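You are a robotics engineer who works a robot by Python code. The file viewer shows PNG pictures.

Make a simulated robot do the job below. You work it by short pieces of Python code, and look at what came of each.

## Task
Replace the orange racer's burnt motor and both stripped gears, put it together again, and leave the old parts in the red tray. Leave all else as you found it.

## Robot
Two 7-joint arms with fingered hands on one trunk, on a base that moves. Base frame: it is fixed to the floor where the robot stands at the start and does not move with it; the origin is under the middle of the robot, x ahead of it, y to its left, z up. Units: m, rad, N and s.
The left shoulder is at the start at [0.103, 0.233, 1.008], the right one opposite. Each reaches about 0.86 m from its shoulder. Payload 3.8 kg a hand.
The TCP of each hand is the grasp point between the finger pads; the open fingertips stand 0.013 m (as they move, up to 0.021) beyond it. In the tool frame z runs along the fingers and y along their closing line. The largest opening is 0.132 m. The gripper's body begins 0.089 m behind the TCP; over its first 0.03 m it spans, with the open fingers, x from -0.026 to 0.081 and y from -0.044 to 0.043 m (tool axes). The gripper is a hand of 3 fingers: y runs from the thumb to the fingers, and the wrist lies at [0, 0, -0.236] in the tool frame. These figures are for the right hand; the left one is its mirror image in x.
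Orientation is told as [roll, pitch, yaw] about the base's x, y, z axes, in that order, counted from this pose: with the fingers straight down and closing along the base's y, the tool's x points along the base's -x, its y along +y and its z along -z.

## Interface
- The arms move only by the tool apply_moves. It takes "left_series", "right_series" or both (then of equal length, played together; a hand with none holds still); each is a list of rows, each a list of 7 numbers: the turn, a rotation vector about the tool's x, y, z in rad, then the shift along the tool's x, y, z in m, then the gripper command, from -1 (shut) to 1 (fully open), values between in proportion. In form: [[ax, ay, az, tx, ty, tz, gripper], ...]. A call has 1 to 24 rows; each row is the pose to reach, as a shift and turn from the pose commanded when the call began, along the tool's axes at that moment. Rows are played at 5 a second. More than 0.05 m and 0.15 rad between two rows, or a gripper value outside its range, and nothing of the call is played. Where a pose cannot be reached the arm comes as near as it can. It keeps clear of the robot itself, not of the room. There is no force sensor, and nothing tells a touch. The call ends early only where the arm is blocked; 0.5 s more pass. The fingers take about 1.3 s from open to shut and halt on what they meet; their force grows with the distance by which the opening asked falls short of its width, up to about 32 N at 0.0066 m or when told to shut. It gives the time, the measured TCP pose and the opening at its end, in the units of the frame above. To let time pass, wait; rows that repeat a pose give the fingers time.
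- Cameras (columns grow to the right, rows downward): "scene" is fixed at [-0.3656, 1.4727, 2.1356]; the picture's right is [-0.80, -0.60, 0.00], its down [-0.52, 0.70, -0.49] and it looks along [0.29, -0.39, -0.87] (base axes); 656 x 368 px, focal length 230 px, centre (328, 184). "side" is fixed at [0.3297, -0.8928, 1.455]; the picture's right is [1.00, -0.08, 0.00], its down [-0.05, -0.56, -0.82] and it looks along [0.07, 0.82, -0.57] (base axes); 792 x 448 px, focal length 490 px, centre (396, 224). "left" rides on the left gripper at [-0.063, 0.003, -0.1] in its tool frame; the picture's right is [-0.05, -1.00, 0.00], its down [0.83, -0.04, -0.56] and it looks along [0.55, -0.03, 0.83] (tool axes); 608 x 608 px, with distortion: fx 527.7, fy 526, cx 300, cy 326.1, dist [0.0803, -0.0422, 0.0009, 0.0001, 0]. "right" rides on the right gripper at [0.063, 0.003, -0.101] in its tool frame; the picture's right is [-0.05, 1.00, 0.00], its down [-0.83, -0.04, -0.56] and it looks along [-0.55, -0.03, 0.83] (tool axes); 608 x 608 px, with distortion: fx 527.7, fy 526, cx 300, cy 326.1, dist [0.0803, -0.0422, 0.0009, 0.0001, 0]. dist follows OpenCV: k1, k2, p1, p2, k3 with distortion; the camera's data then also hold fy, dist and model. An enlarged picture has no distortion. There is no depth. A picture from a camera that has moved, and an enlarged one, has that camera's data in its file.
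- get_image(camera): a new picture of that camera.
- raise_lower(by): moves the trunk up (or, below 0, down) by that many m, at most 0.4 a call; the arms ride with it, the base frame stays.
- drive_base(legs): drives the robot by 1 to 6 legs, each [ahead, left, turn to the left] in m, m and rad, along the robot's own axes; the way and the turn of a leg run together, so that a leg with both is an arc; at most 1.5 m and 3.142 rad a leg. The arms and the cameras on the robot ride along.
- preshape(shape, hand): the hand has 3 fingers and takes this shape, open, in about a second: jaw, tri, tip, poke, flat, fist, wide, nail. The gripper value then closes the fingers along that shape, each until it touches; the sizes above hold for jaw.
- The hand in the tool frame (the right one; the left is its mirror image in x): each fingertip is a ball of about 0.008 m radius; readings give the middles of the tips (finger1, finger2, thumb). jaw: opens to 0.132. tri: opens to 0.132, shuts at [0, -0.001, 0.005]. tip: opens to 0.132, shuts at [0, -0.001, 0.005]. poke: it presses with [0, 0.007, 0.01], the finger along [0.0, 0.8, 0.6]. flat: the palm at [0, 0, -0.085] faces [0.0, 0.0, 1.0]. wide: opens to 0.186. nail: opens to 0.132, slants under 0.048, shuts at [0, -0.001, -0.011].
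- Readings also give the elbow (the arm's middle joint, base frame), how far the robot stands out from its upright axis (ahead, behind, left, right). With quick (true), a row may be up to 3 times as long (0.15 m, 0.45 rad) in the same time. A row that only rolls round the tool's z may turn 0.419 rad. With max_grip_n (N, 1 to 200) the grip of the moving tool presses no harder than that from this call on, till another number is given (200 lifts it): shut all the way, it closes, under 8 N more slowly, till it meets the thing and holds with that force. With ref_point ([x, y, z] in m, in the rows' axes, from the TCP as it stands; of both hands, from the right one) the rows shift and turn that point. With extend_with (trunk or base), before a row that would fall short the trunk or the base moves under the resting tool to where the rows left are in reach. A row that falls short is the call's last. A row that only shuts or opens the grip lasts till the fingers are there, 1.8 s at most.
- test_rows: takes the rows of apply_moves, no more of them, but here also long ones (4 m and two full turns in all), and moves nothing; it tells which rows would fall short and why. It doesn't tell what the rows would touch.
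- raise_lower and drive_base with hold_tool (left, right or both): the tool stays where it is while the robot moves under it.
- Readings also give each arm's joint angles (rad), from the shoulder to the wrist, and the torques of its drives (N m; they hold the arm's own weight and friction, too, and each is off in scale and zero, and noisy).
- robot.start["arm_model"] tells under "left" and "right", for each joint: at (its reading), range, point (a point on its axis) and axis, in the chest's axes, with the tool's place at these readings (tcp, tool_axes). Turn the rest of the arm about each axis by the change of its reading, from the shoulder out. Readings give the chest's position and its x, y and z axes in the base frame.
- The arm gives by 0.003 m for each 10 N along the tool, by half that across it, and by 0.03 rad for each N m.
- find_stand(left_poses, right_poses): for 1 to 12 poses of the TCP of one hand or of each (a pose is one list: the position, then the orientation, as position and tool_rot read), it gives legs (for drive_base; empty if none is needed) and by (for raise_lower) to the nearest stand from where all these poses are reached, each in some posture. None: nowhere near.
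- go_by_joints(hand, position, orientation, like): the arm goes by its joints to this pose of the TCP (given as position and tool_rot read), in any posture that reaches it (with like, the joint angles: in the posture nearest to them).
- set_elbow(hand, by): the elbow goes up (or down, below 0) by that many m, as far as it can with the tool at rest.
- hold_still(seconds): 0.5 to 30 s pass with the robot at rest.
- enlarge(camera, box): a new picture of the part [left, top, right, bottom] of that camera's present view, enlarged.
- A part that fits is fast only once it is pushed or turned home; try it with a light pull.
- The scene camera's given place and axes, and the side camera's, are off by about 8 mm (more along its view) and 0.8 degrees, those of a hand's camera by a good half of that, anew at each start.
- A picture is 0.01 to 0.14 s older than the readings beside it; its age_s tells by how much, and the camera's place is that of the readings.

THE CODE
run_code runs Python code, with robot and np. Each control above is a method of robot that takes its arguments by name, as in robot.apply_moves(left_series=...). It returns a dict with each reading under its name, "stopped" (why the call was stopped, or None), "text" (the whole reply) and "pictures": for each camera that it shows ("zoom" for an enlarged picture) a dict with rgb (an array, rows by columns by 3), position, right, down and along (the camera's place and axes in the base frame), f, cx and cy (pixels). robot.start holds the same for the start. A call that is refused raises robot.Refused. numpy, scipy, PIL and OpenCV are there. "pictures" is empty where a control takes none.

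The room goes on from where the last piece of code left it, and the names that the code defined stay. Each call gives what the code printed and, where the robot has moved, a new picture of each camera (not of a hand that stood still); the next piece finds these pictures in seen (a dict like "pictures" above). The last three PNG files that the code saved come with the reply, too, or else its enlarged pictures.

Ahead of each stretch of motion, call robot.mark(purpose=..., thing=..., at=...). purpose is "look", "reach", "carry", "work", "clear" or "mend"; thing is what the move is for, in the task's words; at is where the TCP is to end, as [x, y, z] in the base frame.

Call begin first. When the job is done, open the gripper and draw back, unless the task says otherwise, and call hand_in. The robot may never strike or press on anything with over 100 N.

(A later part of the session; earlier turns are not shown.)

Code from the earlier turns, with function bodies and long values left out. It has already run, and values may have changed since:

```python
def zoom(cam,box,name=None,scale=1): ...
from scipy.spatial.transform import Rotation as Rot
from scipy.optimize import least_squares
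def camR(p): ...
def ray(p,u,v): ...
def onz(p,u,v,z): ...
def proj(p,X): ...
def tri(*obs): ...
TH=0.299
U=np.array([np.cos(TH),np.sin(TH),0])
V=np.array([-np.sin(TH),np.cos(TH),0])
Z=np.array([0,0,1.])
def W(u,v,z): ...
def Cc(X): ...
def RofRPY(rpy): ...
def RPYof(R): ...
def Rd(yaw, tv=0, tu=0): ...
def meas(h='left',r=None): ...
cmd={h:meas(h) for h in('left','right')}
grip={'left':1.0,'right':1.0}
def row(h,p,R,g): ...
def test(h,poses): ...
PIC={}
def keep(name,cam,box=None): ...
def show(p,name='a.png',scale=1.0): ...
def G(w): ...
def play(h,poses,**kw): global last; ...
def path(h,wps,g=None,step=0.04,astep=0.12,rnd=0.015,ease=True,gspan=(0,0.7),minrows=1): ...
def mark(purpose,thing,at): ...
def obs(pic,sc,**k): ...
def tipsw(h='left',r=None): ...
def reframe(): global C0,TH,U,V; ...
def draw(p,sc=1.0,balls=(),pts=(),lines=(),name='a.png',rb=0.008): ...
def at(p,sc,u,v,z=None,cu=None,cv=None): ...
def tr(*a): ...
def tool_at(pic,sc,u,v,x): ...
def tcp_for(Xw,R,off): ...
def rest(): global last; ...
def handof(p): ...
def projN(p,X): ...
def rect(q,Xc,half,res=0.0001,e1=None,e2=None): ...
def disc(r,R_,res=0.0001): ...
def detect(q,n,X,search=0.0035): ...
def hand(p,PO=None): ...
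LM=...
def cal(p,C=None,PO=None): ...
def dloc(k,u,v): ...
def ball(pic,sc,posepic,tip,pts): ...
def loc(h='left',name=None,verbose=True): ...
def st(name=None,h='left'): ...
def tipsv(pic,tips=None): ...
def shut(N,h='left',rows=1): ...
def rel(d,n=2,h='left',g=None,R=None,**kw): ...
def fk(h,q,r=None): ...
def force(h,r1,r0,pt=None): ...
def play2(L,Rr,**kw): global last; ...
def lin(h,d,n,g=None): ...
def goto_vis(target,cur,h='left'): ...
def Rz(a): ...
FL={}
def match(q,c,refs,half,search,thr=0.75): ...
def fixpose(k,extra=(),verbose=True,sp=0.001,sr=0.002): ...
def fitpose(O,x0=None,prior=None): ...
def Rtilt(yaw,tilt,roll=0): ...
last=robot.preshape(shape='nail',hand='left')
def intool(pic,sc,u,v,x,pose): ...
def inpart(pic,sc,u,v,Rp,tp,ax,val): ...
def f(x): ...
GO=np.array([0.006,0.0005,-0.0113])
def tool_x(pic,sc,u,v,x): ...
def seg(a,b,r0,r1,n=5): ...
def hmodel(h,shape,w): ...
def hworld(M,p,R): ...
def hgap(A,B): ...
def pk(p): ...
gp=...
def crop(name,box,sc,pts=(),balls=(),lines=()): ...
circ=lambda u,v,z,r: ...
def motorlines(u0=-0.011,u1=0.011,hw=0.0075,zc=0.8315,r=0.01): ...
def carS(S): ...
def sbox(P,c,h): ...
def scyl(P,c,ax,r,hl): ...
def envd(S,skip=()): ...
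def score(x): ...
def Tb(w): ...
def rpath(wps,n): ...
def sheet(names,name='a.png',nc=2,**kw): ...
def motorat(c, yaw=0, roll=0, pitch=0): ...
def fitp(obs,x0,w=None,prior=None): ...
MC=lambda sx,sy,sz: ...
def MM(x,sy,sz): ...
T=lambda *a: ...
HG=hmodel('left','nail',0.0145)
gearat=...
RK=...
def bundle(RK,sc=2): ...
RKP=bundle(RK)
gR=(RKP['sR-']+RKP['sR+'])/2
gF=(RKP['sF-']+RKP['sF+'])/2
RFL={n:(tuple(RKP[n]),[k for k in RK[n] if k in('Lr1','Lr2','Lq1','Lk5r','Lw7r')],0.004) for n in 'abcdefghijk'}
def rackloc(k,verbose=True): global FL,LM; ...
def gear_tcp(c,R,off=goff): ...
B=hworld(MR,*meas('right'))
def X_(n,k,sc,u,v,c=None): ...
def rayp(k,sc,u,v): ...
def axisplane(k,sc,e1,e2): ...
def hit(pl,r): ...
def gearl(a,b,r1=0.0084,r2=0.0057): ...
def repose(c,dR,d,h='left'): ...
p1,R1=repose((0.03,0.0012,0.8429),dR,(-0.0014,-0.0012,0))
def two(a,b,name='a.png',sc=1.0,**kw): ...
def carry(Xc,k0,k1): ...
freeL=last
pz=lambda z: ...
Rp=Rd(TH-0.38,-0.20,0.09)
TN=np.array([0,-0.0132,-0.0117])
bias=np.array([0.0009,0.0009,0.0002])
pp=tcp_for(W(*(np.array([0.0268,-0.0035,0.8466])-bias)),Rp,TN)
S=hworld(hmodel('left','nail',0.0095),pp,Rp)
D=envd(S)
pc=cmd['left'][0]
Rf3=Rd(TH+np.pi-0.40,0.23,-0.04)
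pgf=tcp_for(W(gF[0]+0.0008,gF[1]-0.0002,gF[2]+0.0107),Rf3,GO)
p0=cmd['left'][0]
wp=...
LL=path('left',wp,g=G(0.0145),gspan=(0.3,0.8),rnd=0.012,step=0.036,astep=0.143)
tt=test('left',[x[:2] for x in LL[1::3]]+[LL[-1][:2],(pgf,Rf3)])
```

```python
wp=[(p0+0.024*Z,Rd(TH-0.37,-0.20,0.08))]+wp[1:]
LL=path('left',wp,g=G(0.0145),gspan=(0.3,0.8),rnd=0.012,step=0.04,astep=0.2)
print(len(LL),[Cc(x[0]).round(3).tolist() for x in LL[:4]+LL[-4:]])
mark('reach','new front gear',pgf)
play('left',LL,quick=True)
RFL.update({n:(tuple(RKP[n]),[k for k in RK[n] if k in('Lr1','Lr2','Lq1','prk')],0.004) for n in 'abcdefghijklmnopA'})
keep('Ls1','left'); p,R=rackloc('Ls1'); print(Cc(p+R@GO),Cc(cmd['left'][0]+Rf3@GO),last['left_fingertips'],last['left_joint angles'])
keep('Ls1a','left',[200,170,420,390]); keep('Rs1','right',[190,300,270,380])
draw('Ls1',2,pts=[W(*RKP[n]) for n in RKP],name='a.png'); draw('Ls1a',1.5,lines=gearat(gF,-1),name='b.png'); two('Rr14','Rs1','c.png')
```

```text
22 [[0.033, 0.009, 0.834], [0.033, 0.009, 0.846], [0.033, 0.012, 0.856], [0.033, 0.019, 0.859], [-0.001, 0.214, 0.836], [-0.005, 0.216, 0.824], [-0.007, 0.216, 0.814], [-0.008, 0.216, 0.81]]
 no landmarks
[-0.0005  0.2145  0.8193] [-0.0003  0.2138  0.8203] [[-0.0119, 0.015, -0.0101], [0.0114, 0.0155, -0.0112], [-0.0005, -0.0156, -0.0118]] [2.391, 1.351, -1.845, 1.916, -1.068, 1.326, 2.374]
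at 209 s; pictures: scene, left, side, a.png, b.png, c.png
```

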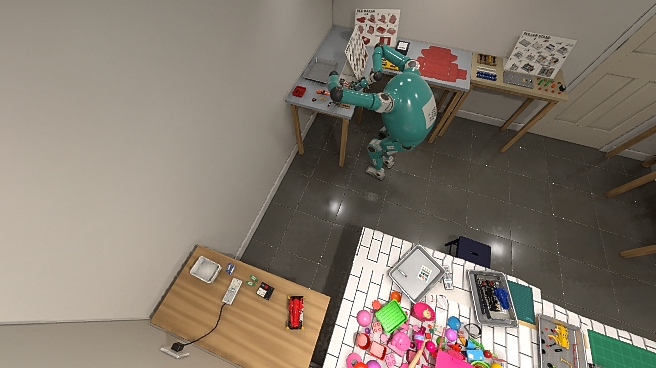

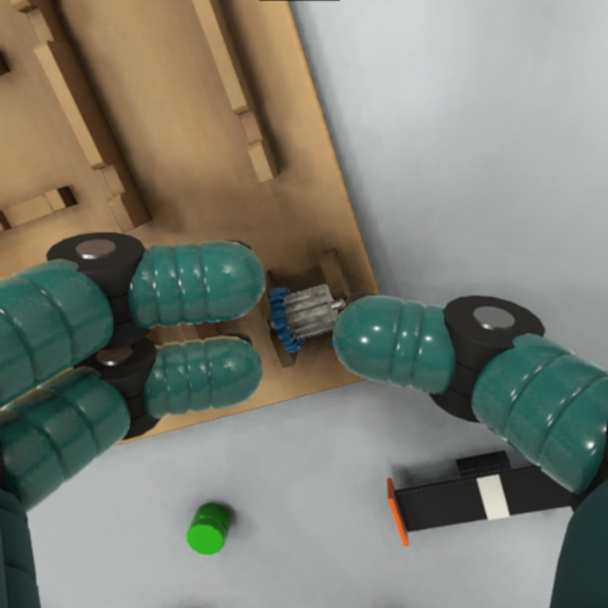

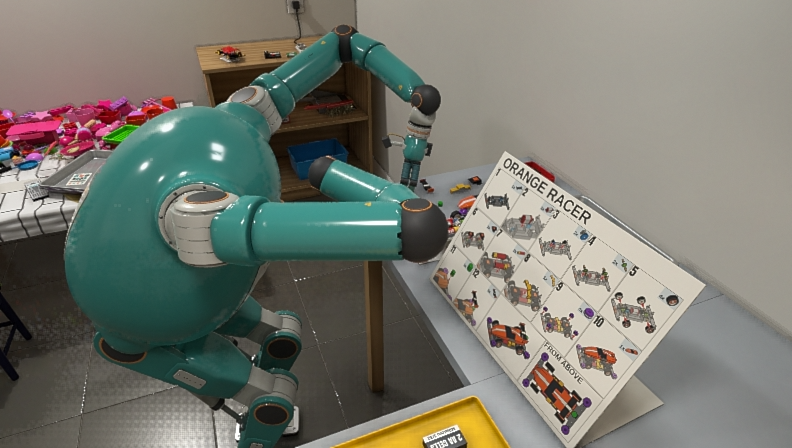

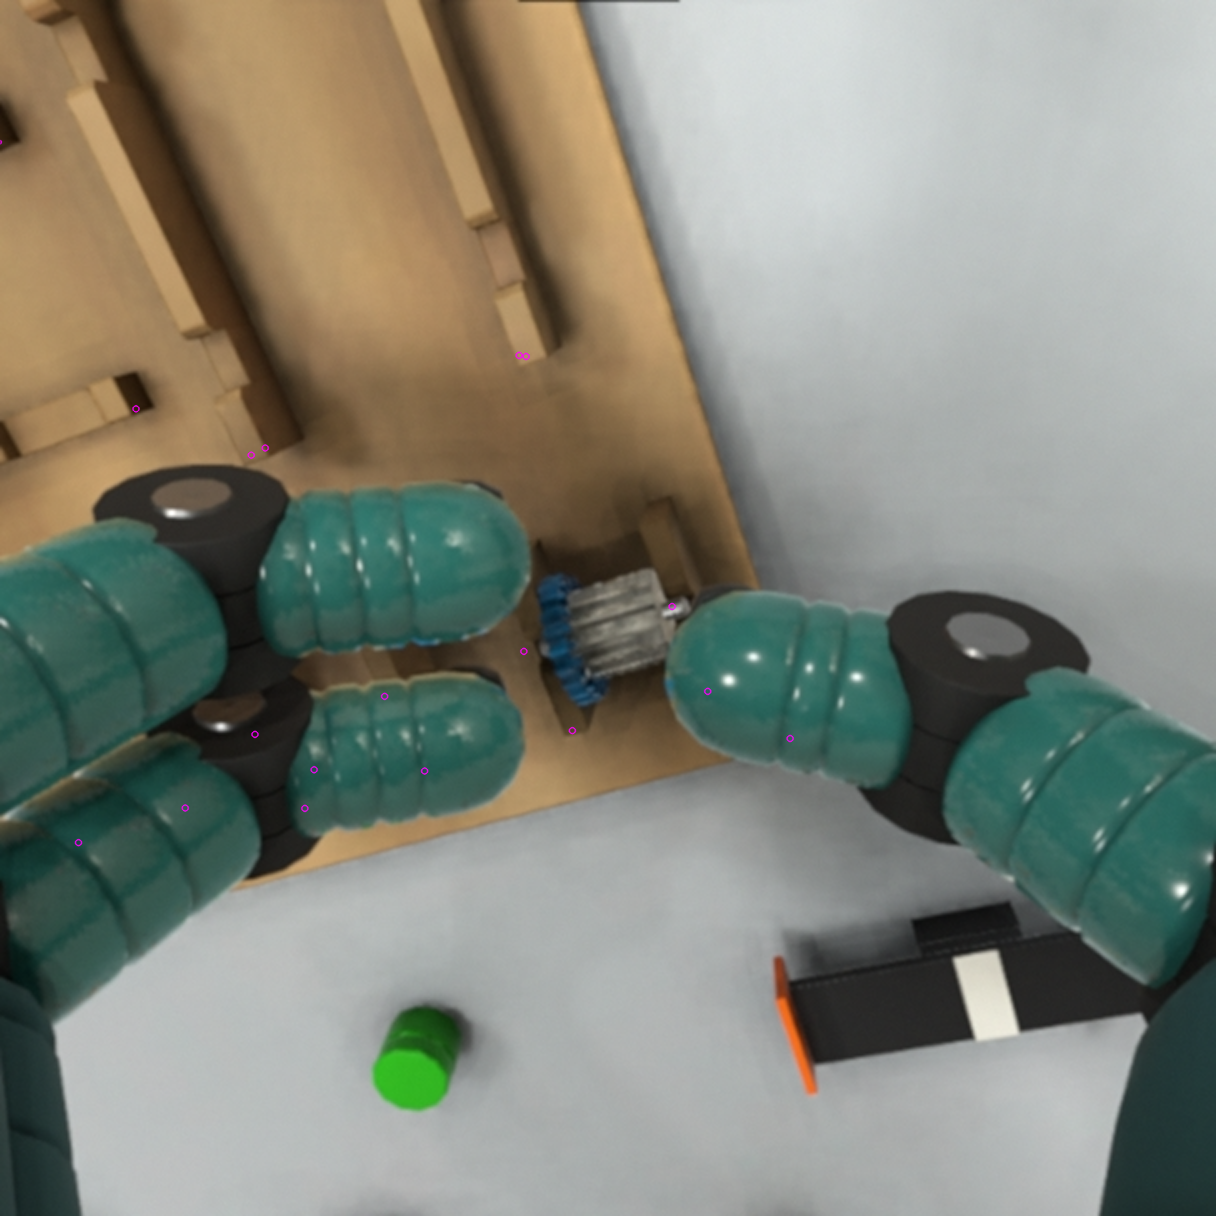

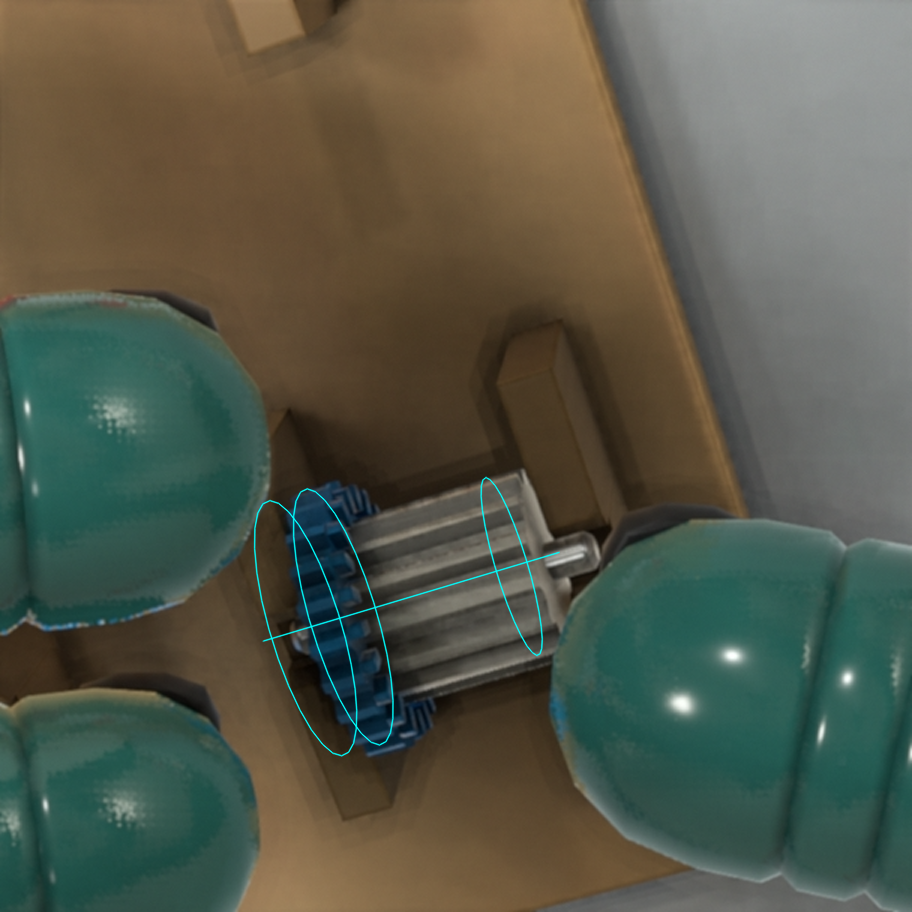

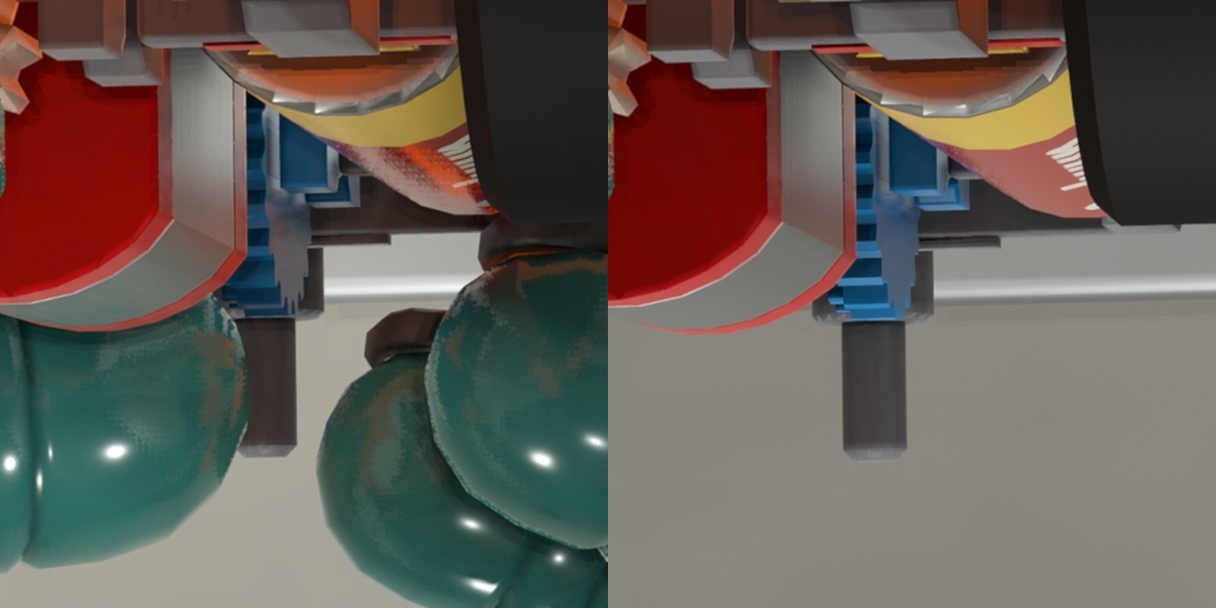

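```python
ex=[X_('j','Ls1',2,153,407,RKP['j']),X_('c','Ls1',2,268,459,RKP['c']),X_('d','Ls1',2,547,355,RKP['d']),X_('o','Ls1a',1.5,391,806,RKP['o']),X_('b2','Ls1',2,302,438,(-0.035,0.1814,0.7858)),
 X_('sF-','Ls1a',1.5,291,637,(-0.0011,0.2042,0.7966)),X_('sF+','Ls1a',1.5,597,551,(-0.0011,0.2239,0.7966)),X_('k','Ls1',2,19,141,RKP['k'])]
f0,l0=FL,LM; FL,LM={},{}
fixpose('Ls1',extra=ex); FL,LM=f0,l0
p,R=hand('Ls1'); m=Cc(p+R@GO); print(m,m-gF)
# same two stub ends in the rear gear's hover picture, in tool axes
def stubs_tool(k,a,b,L=0.0197):
    p,R=hand(k); o,d1=rayp(k,1.5,*a); o,d2=rayp(k,1.5,*b); t=L/np.linalg.norm(d1/d1[2]-d2/d2[2]); A=o-d1/d1[2]*t; Bq=o-d2/d2[2]*t
    return Cc((A+Bq)/2)-Cc(p+R@GO)
print('rear hover',stubs_tool('Lr1a',(285,617),(583,538)),'bundle',gR-Cc(hand('Lr1')[0]+hand('Lr1')[1]@GO))
print('front hover',stubs_tool('Ls1a',(291,637),(597,551)))
```

```text
marks ['j', 'c', 'd', 'o', 'b2', 'sF-', 'sF+', 'k'] res [1.9 2.1 4.6] corr [ 0.0002 -0.0005 -0.0014 -0.002   0.0002 -0.0002]
[-0.0011  0.2126  0.8198] [-0.0001 -0.0015  0.0232]
rear hover [ 0.0002 -0.0004 -0.0263] bundle [-0.0007 -0.0003 -0.0271]
front hover [-0.0003  0.0017 -0.0222]
at 209 s; pictures: none, as the robot has not moved
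```

```python
pgf=cmd['left'][0]+0.0007*U+0.0013*V-0.0126*Z
mark('reach','new front gear',pgf)
play('left',path('left',[(cmd['left'][0]+0.0007*U+0.0013*V-0.005*Z,None),(pgf,Rf3)],step=0.007,minrows=3,rnd=0.002))
for n in ('j','c','d','o'): RFL[n]=(tuple(RKP[n]),['Ls1'],0.004)
keep('Ls2','left'); p,R=rackloc('Ls2'); m=Cc(p+R@GO); print(m-gF)
keep('Ls2b','left',[240,270,370,400]); two('Lr4b','Ls2b','a.png')
```

```text
marks ['d', 'j', 'o'] res [0.5 0.5 0.9] corr [ 0.0002  0.0002 -0.     -0.001  -0.0008 -0.0003]
[0.0007 0.     0.0107]
at 211 s; pictures: scene, left, side, a.png
```

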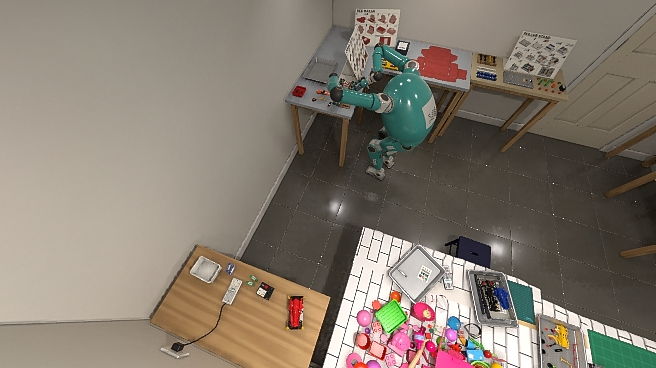

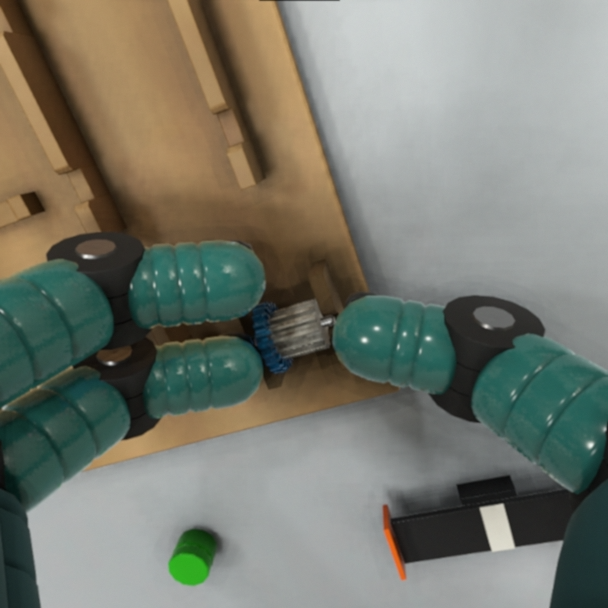

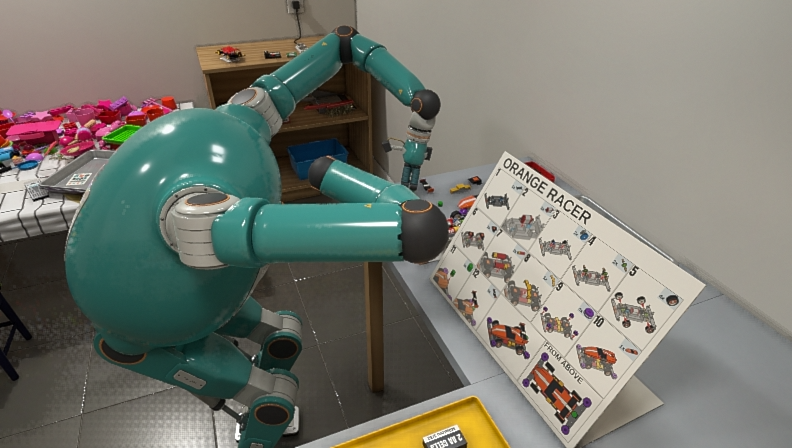

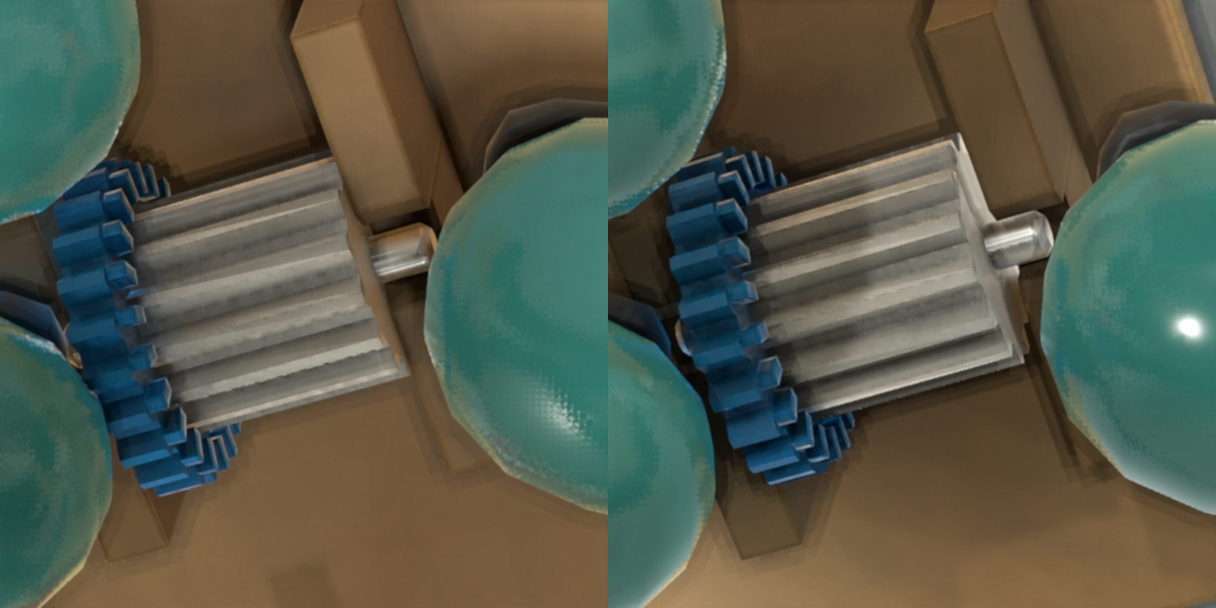

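```python
pgf=pgf-0.0004*V
play('left',[(pgf,Rf3,G(0.008)),(pgf,Rf3,G(0.003)),(pgf,Rf3,G(0.003))],max_grip_n=10)
print(last['left_fingertips'],last['left_grip_width']); keep('Ls3a','left',[200,220,420,440]); two('Lr5a','Ls3a','c.png')
if last['left_fingertips'][2][1]<-0.011:
    Rf4=Rot.from_rotvec(Z*0.024).as_matrix()@Rot.from_rotvec(U*0.052).as_matrix()@Rf3
    ps=tcp_for(W(-0.0285+0.0011,0.0008,0.832+0.012),Rf4,GO)
    p0=cmd['left'][0]
    wp=[(p0+0.02*Z,Rf3),(W(0.012,0.17,0.868),Rf3),(W(0.005,0.07,0.885),Rf4),(ps+0.036*Z+0.006*U+0.004*V,Rf4),(ps+0.0125*Z,Rf4)]
    LL=path('left',wp,rnd=0.011,step=0.032)
    g=min(hgap(hworld(hmodel('left','nail',0.006),*x[:2]),B) for x in LL); print(len(LL),g,hgap(hworld(hmodel('left','nail',0.0095),ps,Rf4),B))
    tt=test('left',[x[:2] for x in LL[1::2]]+[LL[-1][:2],(ps,Rf4)]); print(tt[:100])
    if tt.startswith('every') and g[0]>0.004:
        mark('carry','new front gear',ps)
        play('left',LL)
        p,R=st('Ls4'); print('mid',Cc(p+R@GO)); keep('Ls4b','left',[250,270,360,380]); keep('Rs4','right',[130,270,270,410]); keep('Rs4f','right')
        draw('Ls4b',1.5,pts=gp,name='a.png'); show(PIC['Rs4'],'b.png',1.5)
```

```text
[[-0.0122, 0.0066, -0.0129], [0.012, 0.013, -0.0114], [-0.0007, -0.0124, -0.0121]] 0.0069
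12 (0.0096, 14, 28) (0.0036, 13, 26)
every row is in reach
left fingertips at the last pose, as now bent (base frame): [[0.483, -0.015, 0
 marks ['rP', 'fP', 'fM', 'hrP1', 'hrM1', 'hrM2'] res [0.2 0.5 0.5] corr [-0.0002 -0.0004 -0.0009 -0.0019  0.0006  0.0001]
t 215.1 vis [-0.0353  0.0021  0.8464] read [-0.0352  0.0034  0.8469] cmd [-0.0352  0.0035  0.8467] rpy [ 0.0758 -0.2176  3.0596] w 0.0053
 tips tool [[-0.0124, 0.0066, -0.0132], [0.0119, 0.0131, -0.0099], [-0.0007, -0.0124, -0.0121]] car [[-0.0458, 0.0003, 0.8625], [-0.0269, -0.0146, 0.8545], [-0.0287, 0.0137, 0.8575]]
 tau [16.35, 5.4, 5.47, -1.91, 0.16, -0.02, 0.05] q [2.491, 0.717, -1.772, 1.456, -0.894, 1.377, 2.597]
mid [-0.0274 -0.0007  0.8562]
at 215 s; pictures: scene, left, side, c.png, a.png, b.png
```

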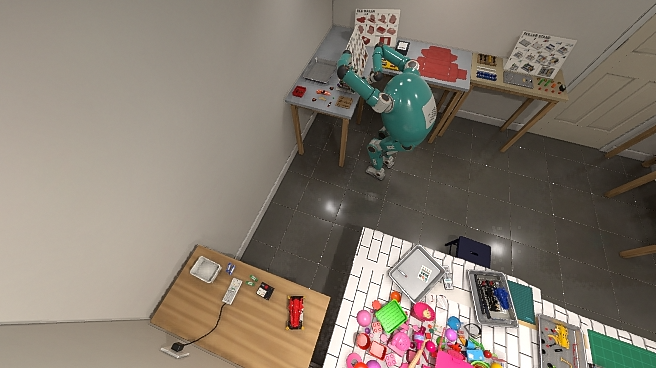

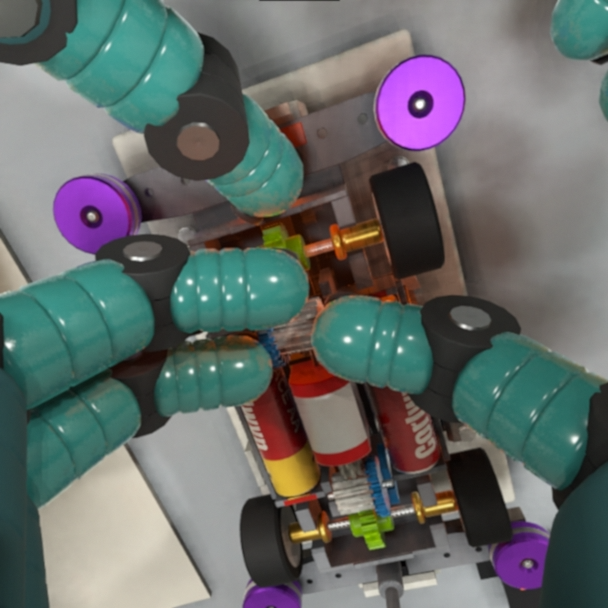

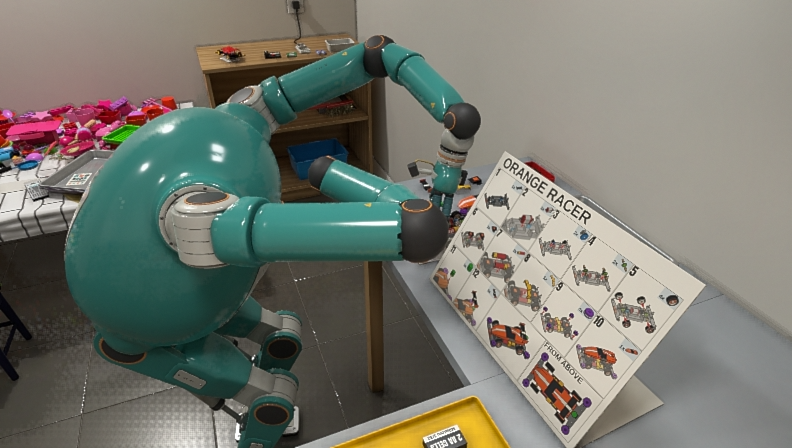

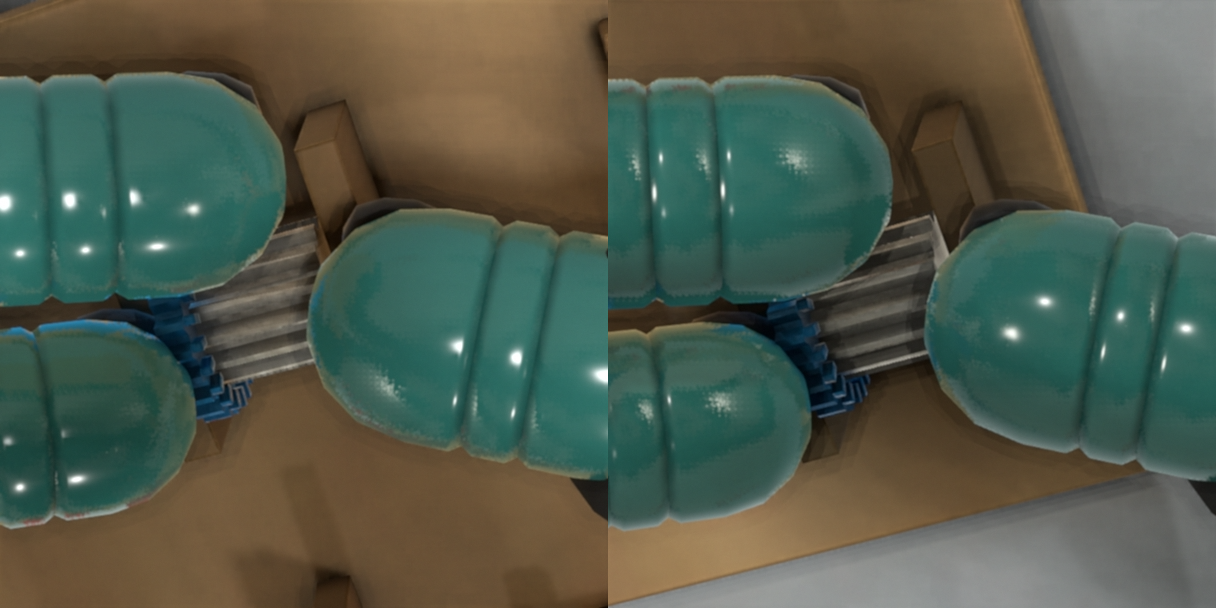

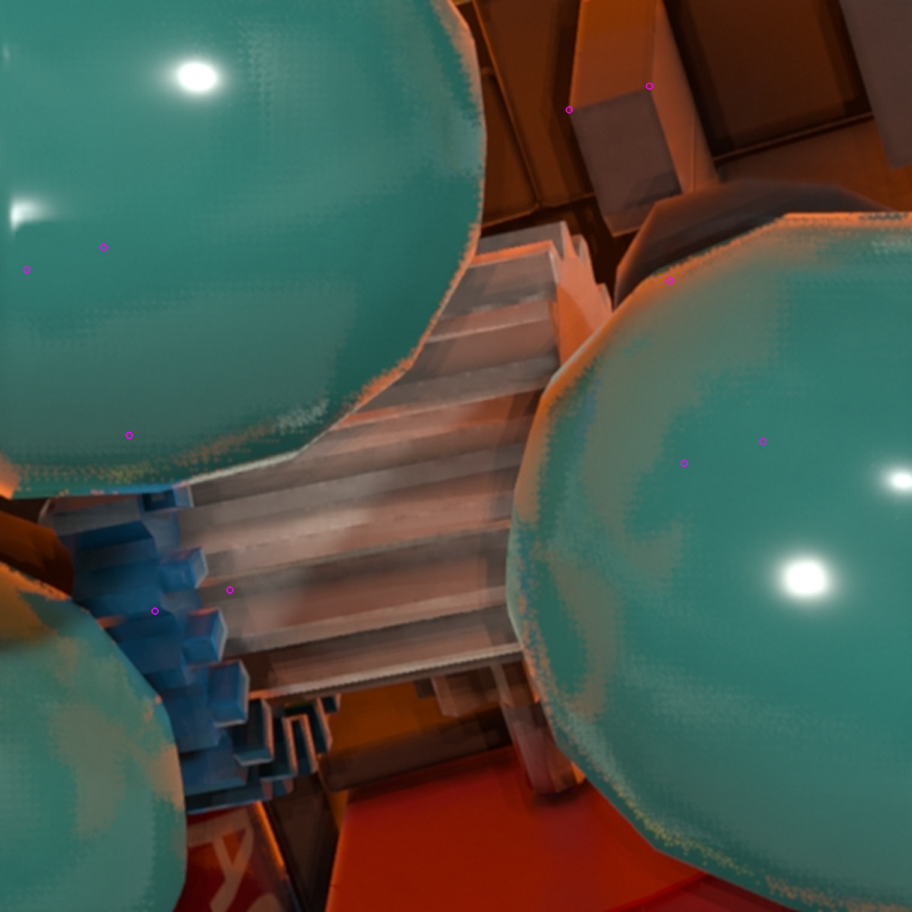

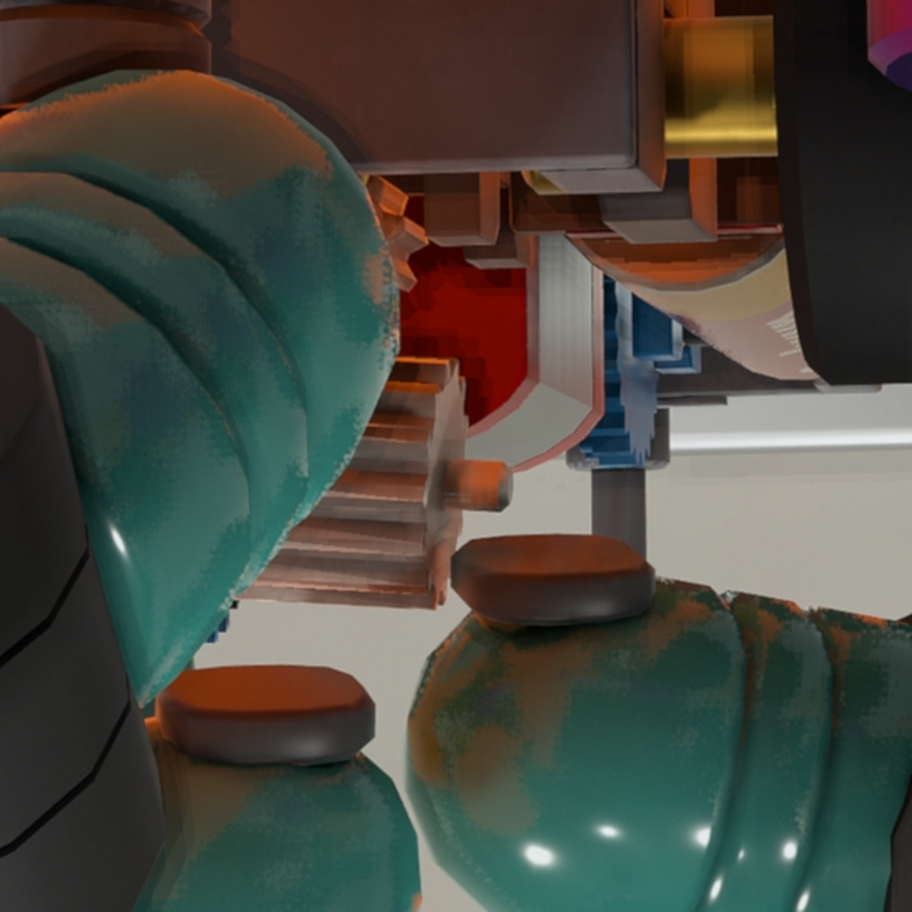

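```python
fixpose('Rs4f',extra=[X_('pb','Rs4',1.5,632,356,(0.0227,0.0074,0.834)),X_('pg','Rs4',1.5,425,237,(-0.0345,0.0074,0.834)),X_('pb2','Rs4',1.5,700,373,(0.0345,0.0099,0.834)),X_('pg2','Rs4',1.5,531,268,(-0.0227,0.0099,0.834))],sp=0.002,sr=0.005)
def edgeplane(k,sc,e):
    o,a=rayp(k,sc,*e[0]); o,b=rayp(k,sc,*e[1]); return o,a,b
def gearfit(edges,pts,x0):
    """x=(u,v,z,roll,yaw,r); edges: rays tangent to the small gear; pts: (ray,s) points on the axis"""
    def ax(x): return W(*x[:3]), V*np.cos(x[3])*np.cos(x[4])-U*np.sin(x[4])+Z*np.sin(x[3])
    def res(x):
        c,e=ax(x); r=[]
        for k,sc,uv in edges:
            o,d=rayp(k,sc,*uv); n=np.cross(d,e); n/=np.linalg.norm(n); r.append((abs((c-o)@n)-x[5])/0.00008)
        for k,sc,uv,s in pts:
            o,d=rayp(k,sc,*uv); q=c+e*s-o; r+=list((q-d*(q@d))/0.00008)
        return np.array(r+[(x[5]-0.0056)/0.0001])
    s=least_squares(res,x0,x_scale=[.001,.001,.001,.05,.05,.001]); c,e=ax(s.x); return s.x,res(s.x).round(1),Cc(c-e*0.0098),Cc(c+e*0.0098)
E=[('Ls4b',1.5,uv) for uv in [(479,237),(566,222),(252,699),(522,651)]]+[('Rs4',1.5,uv) for uv in [(245,598),(437,608),(400,355),(457,359)]]
x,r,sM,sP=gearfit(E,[('Rs4',1.5,(506,486),0.0098)],[-0.0285,0,0.844,0,0,0.0056]); print(x,r,sM,sP)
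two('Ls4b','Rs4','a.png',lines=gearl(sP,sM),pts=gp)
```

```text
marks ['pb', 'pg', 'pb2', 'pg2'] res [0.2 0.2 0.2] corr [ 0.0024  0.001   0.0001  0.0009 -0.0015  0.0002]
[-0.0288 -0.0001  0.8441  0.0754 -0.0598  0.0058] [ 0.7 -0.2  0.   0.5  0.1  0.1  0.4 -0.2  0.  -0.   0.1  1.8] [-0.0294 -0.0098  0.8434] [-0.0282  0.0097  0.8449]
at 215 s; pictures: a.png
```

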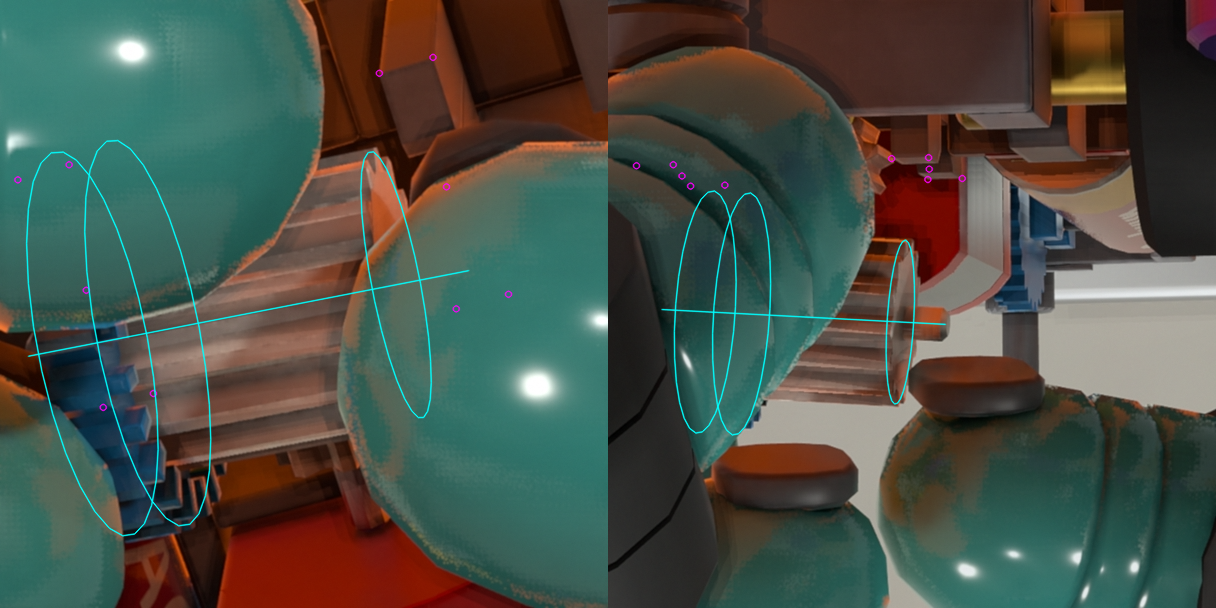

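```python
dR=Rot.from_rotvec(Z*0.058).as_matrix()@Rot.from_rotvec(U*-0.058).as_matrix()
p1,R1=repose(x[:3],dR,(0.0003,0.0001,0))
mark('carry','new front gear',p1-0.011*Z)
print(hgap(hworld(hmodel('left','nail',0.0095),p1-0.011*Z,R1),B))
play('left',[(p1-0.0005*Z,R1,grip['left']),(p1-0.003*Z,R1,grip['left']),(p1-0.006*Z,R1,grip['left'])])
p,R=st('Ls5'); print('mid',Cc(p+R@GO)); keep('Ls5b','left',[250,270,360,380]); keep('Rs5','right',[130,270,270,410])
a_,b_=carry(sM,'Ls4','Ls5'),carry(sP,'Ls4','Ls5'); print(a_,b_)
draw('Ls5b',1.5,pts=gp,lines=gearl(b_,a_),name='a.png'); show(PIC['Rs5'],'b.png',1.5)
```

```text
(0.0047, 13, 26)
 marks ['rP', 'fP', 'fM', 'hrP1', 'hrM1', 'hrM2'] res [0.5 0.5 0.6] corr [-0.0002  0.0003 -0.0003 -0.0012 -0.0002 -0.0002]
t 216.1 vis [-0.0346  0.0022  0.8402] read [-0.035   0.0026  0.8399] cmd [-0.0351  0.0034  0.8405] rpy [ 0.1299 -0.1975  3.1011] w 0.0053
 tips tool [[-0.0124, 0.0066, -0.0132], [0.0119, 0.0131, -0.0099], [-0.0007, -0.0124, -0.0121]] car [[-0.0451, 0.0008, 0.8563], [-0.0254, -0.0135, 0.8492], [-0.0287, 0.0148, 0.8505]]
 tau [16.7, 4.95, 5.6, -1.78, 0.12, 0.15, -0.01] q [2.477, 0.764, -1.772, 1.518, -0.908, 1.295, 2.644]
mid [-0.0267  0.0004  0.8501]
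[-0.0282 -0.0095  0.8378] [-0.028   0.0101  0.8382]
at 216 s; pictures: scene, left, side, a.png, b.png
```

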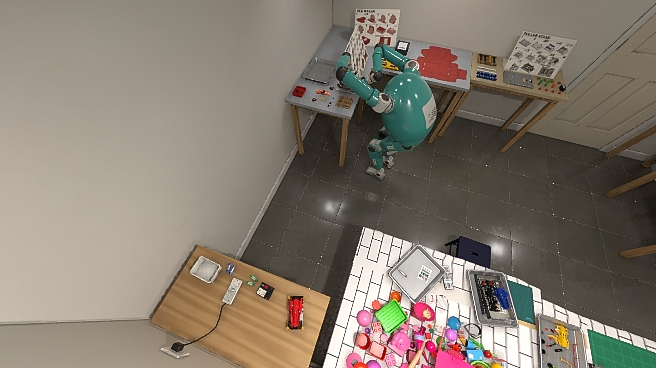

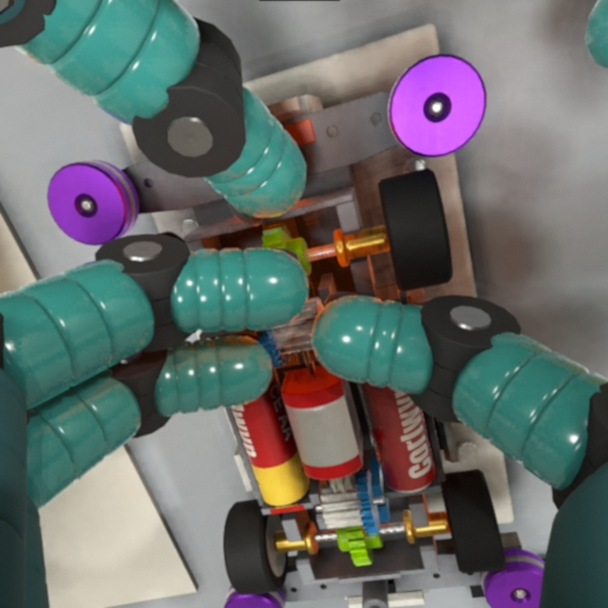

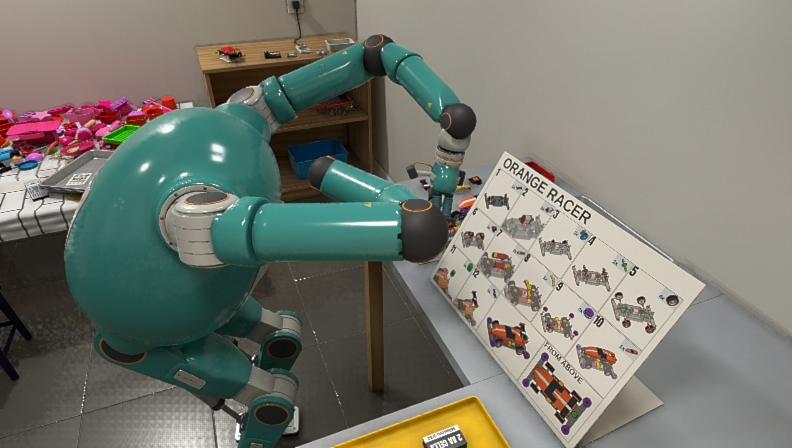

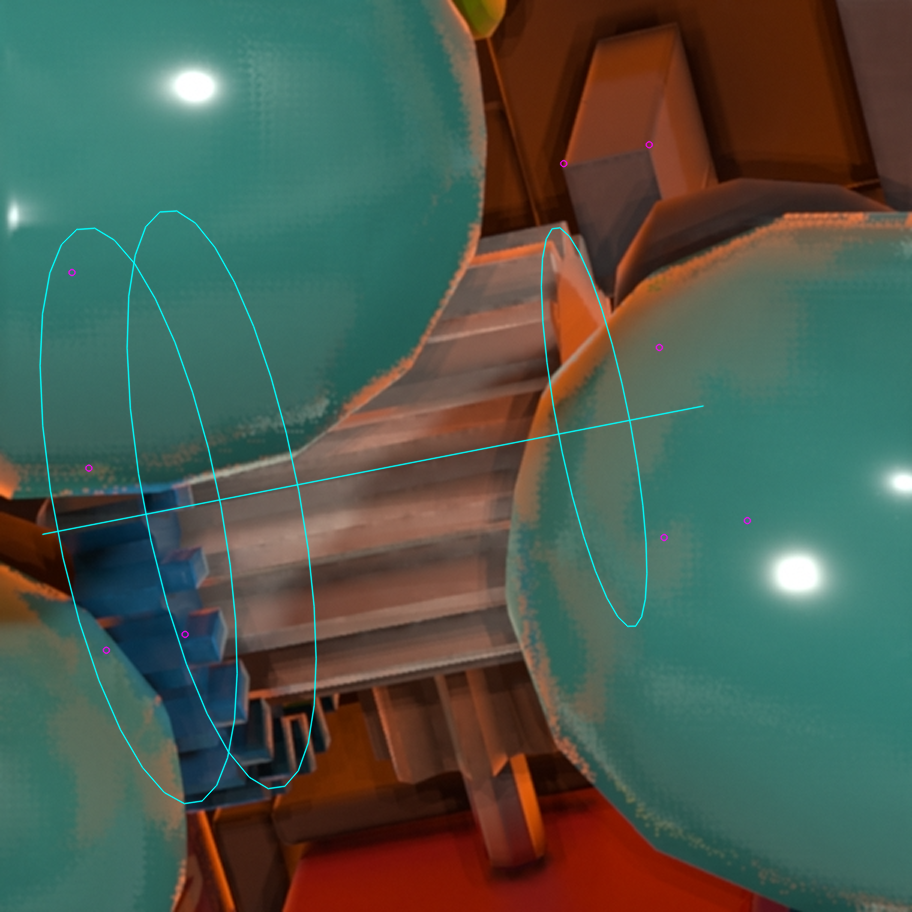

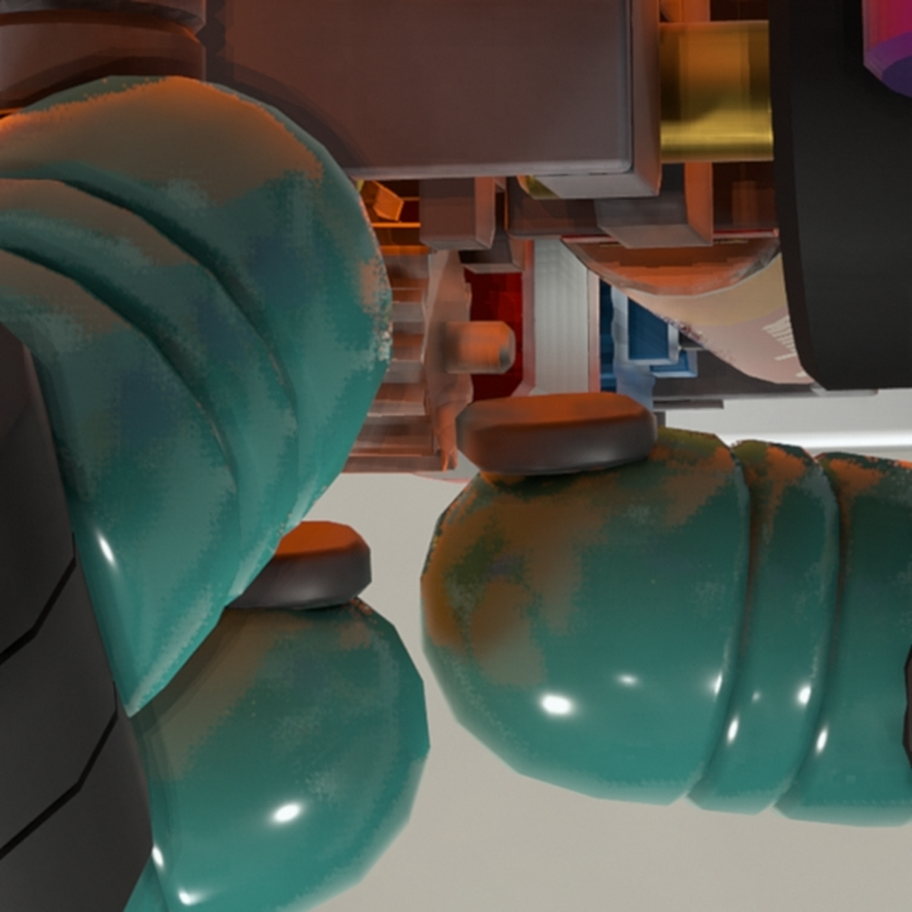

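```python
freeL=last
p2=cmd['left'][0]-0.0004*U-0.0002*V
mark('carry','new front gear',p2-0.005*Z)
play('left',[(p2-d*Z,R1,grip['left']) for d in (0.002,0.0042,0.0062)])
p,R=st('Ls6'); print('mid',Cc(p+R@GO),force('left',last,freeL)); keep('Ls6b','left',[250,270,360,380]); keep('Rs6','right',[130,270,270,410])
a_,b_=carry(sM,'Ls4','Ls6'),carry(sP,'Ls4','Ls6'); print(a_,b_)
draw('Ls6b',1.5,pts=gp,lines=gearl(b_,a_),name='a.png'); show(PIC['Rs6'],'b.png',1.5)
```

```text
marks ['fP', 'fM', 'hrP1'] res [0.1 0.1 0.1] corr [-0.0003 -0.0007 -0.0002 -0.0014  0.0011  0.0002]
t 216.8 vis [-0.0354  0.0018  0.8356] read [-0.0354  0.002   0.835 ] cmd [-0.0355  0.0032  0.8343] rpy [ 0.128  -0.1975  3.1008] w 0.005
 tips tool [[-0.0124, 0.0066, -0.0132], [0.012, 0.0121, -0.0109], [0.0001, -0.0129, -0.0113]] car [[-0.0459, 0.0004, 0.8517], [-0.0256, -0.013, 0.8454], [-0.0288, 0.0145, 0.845]]
 tau [14.61, 4.97, 4.84, -1.49, -0.03, -0.08, 0.02] q [2.471, 0.763, -1.773, 1.522, -0.913, 1.285, 2.646]
mid [-0.0274 -0.      0.8455] [ 0.1 -1.  -3.5]
[-0.0289 -0.0099  0.8332] [-0.0288  0.0097  0.8336]
at 217 s; pictures: scene, left, side, a.png, b.png
```

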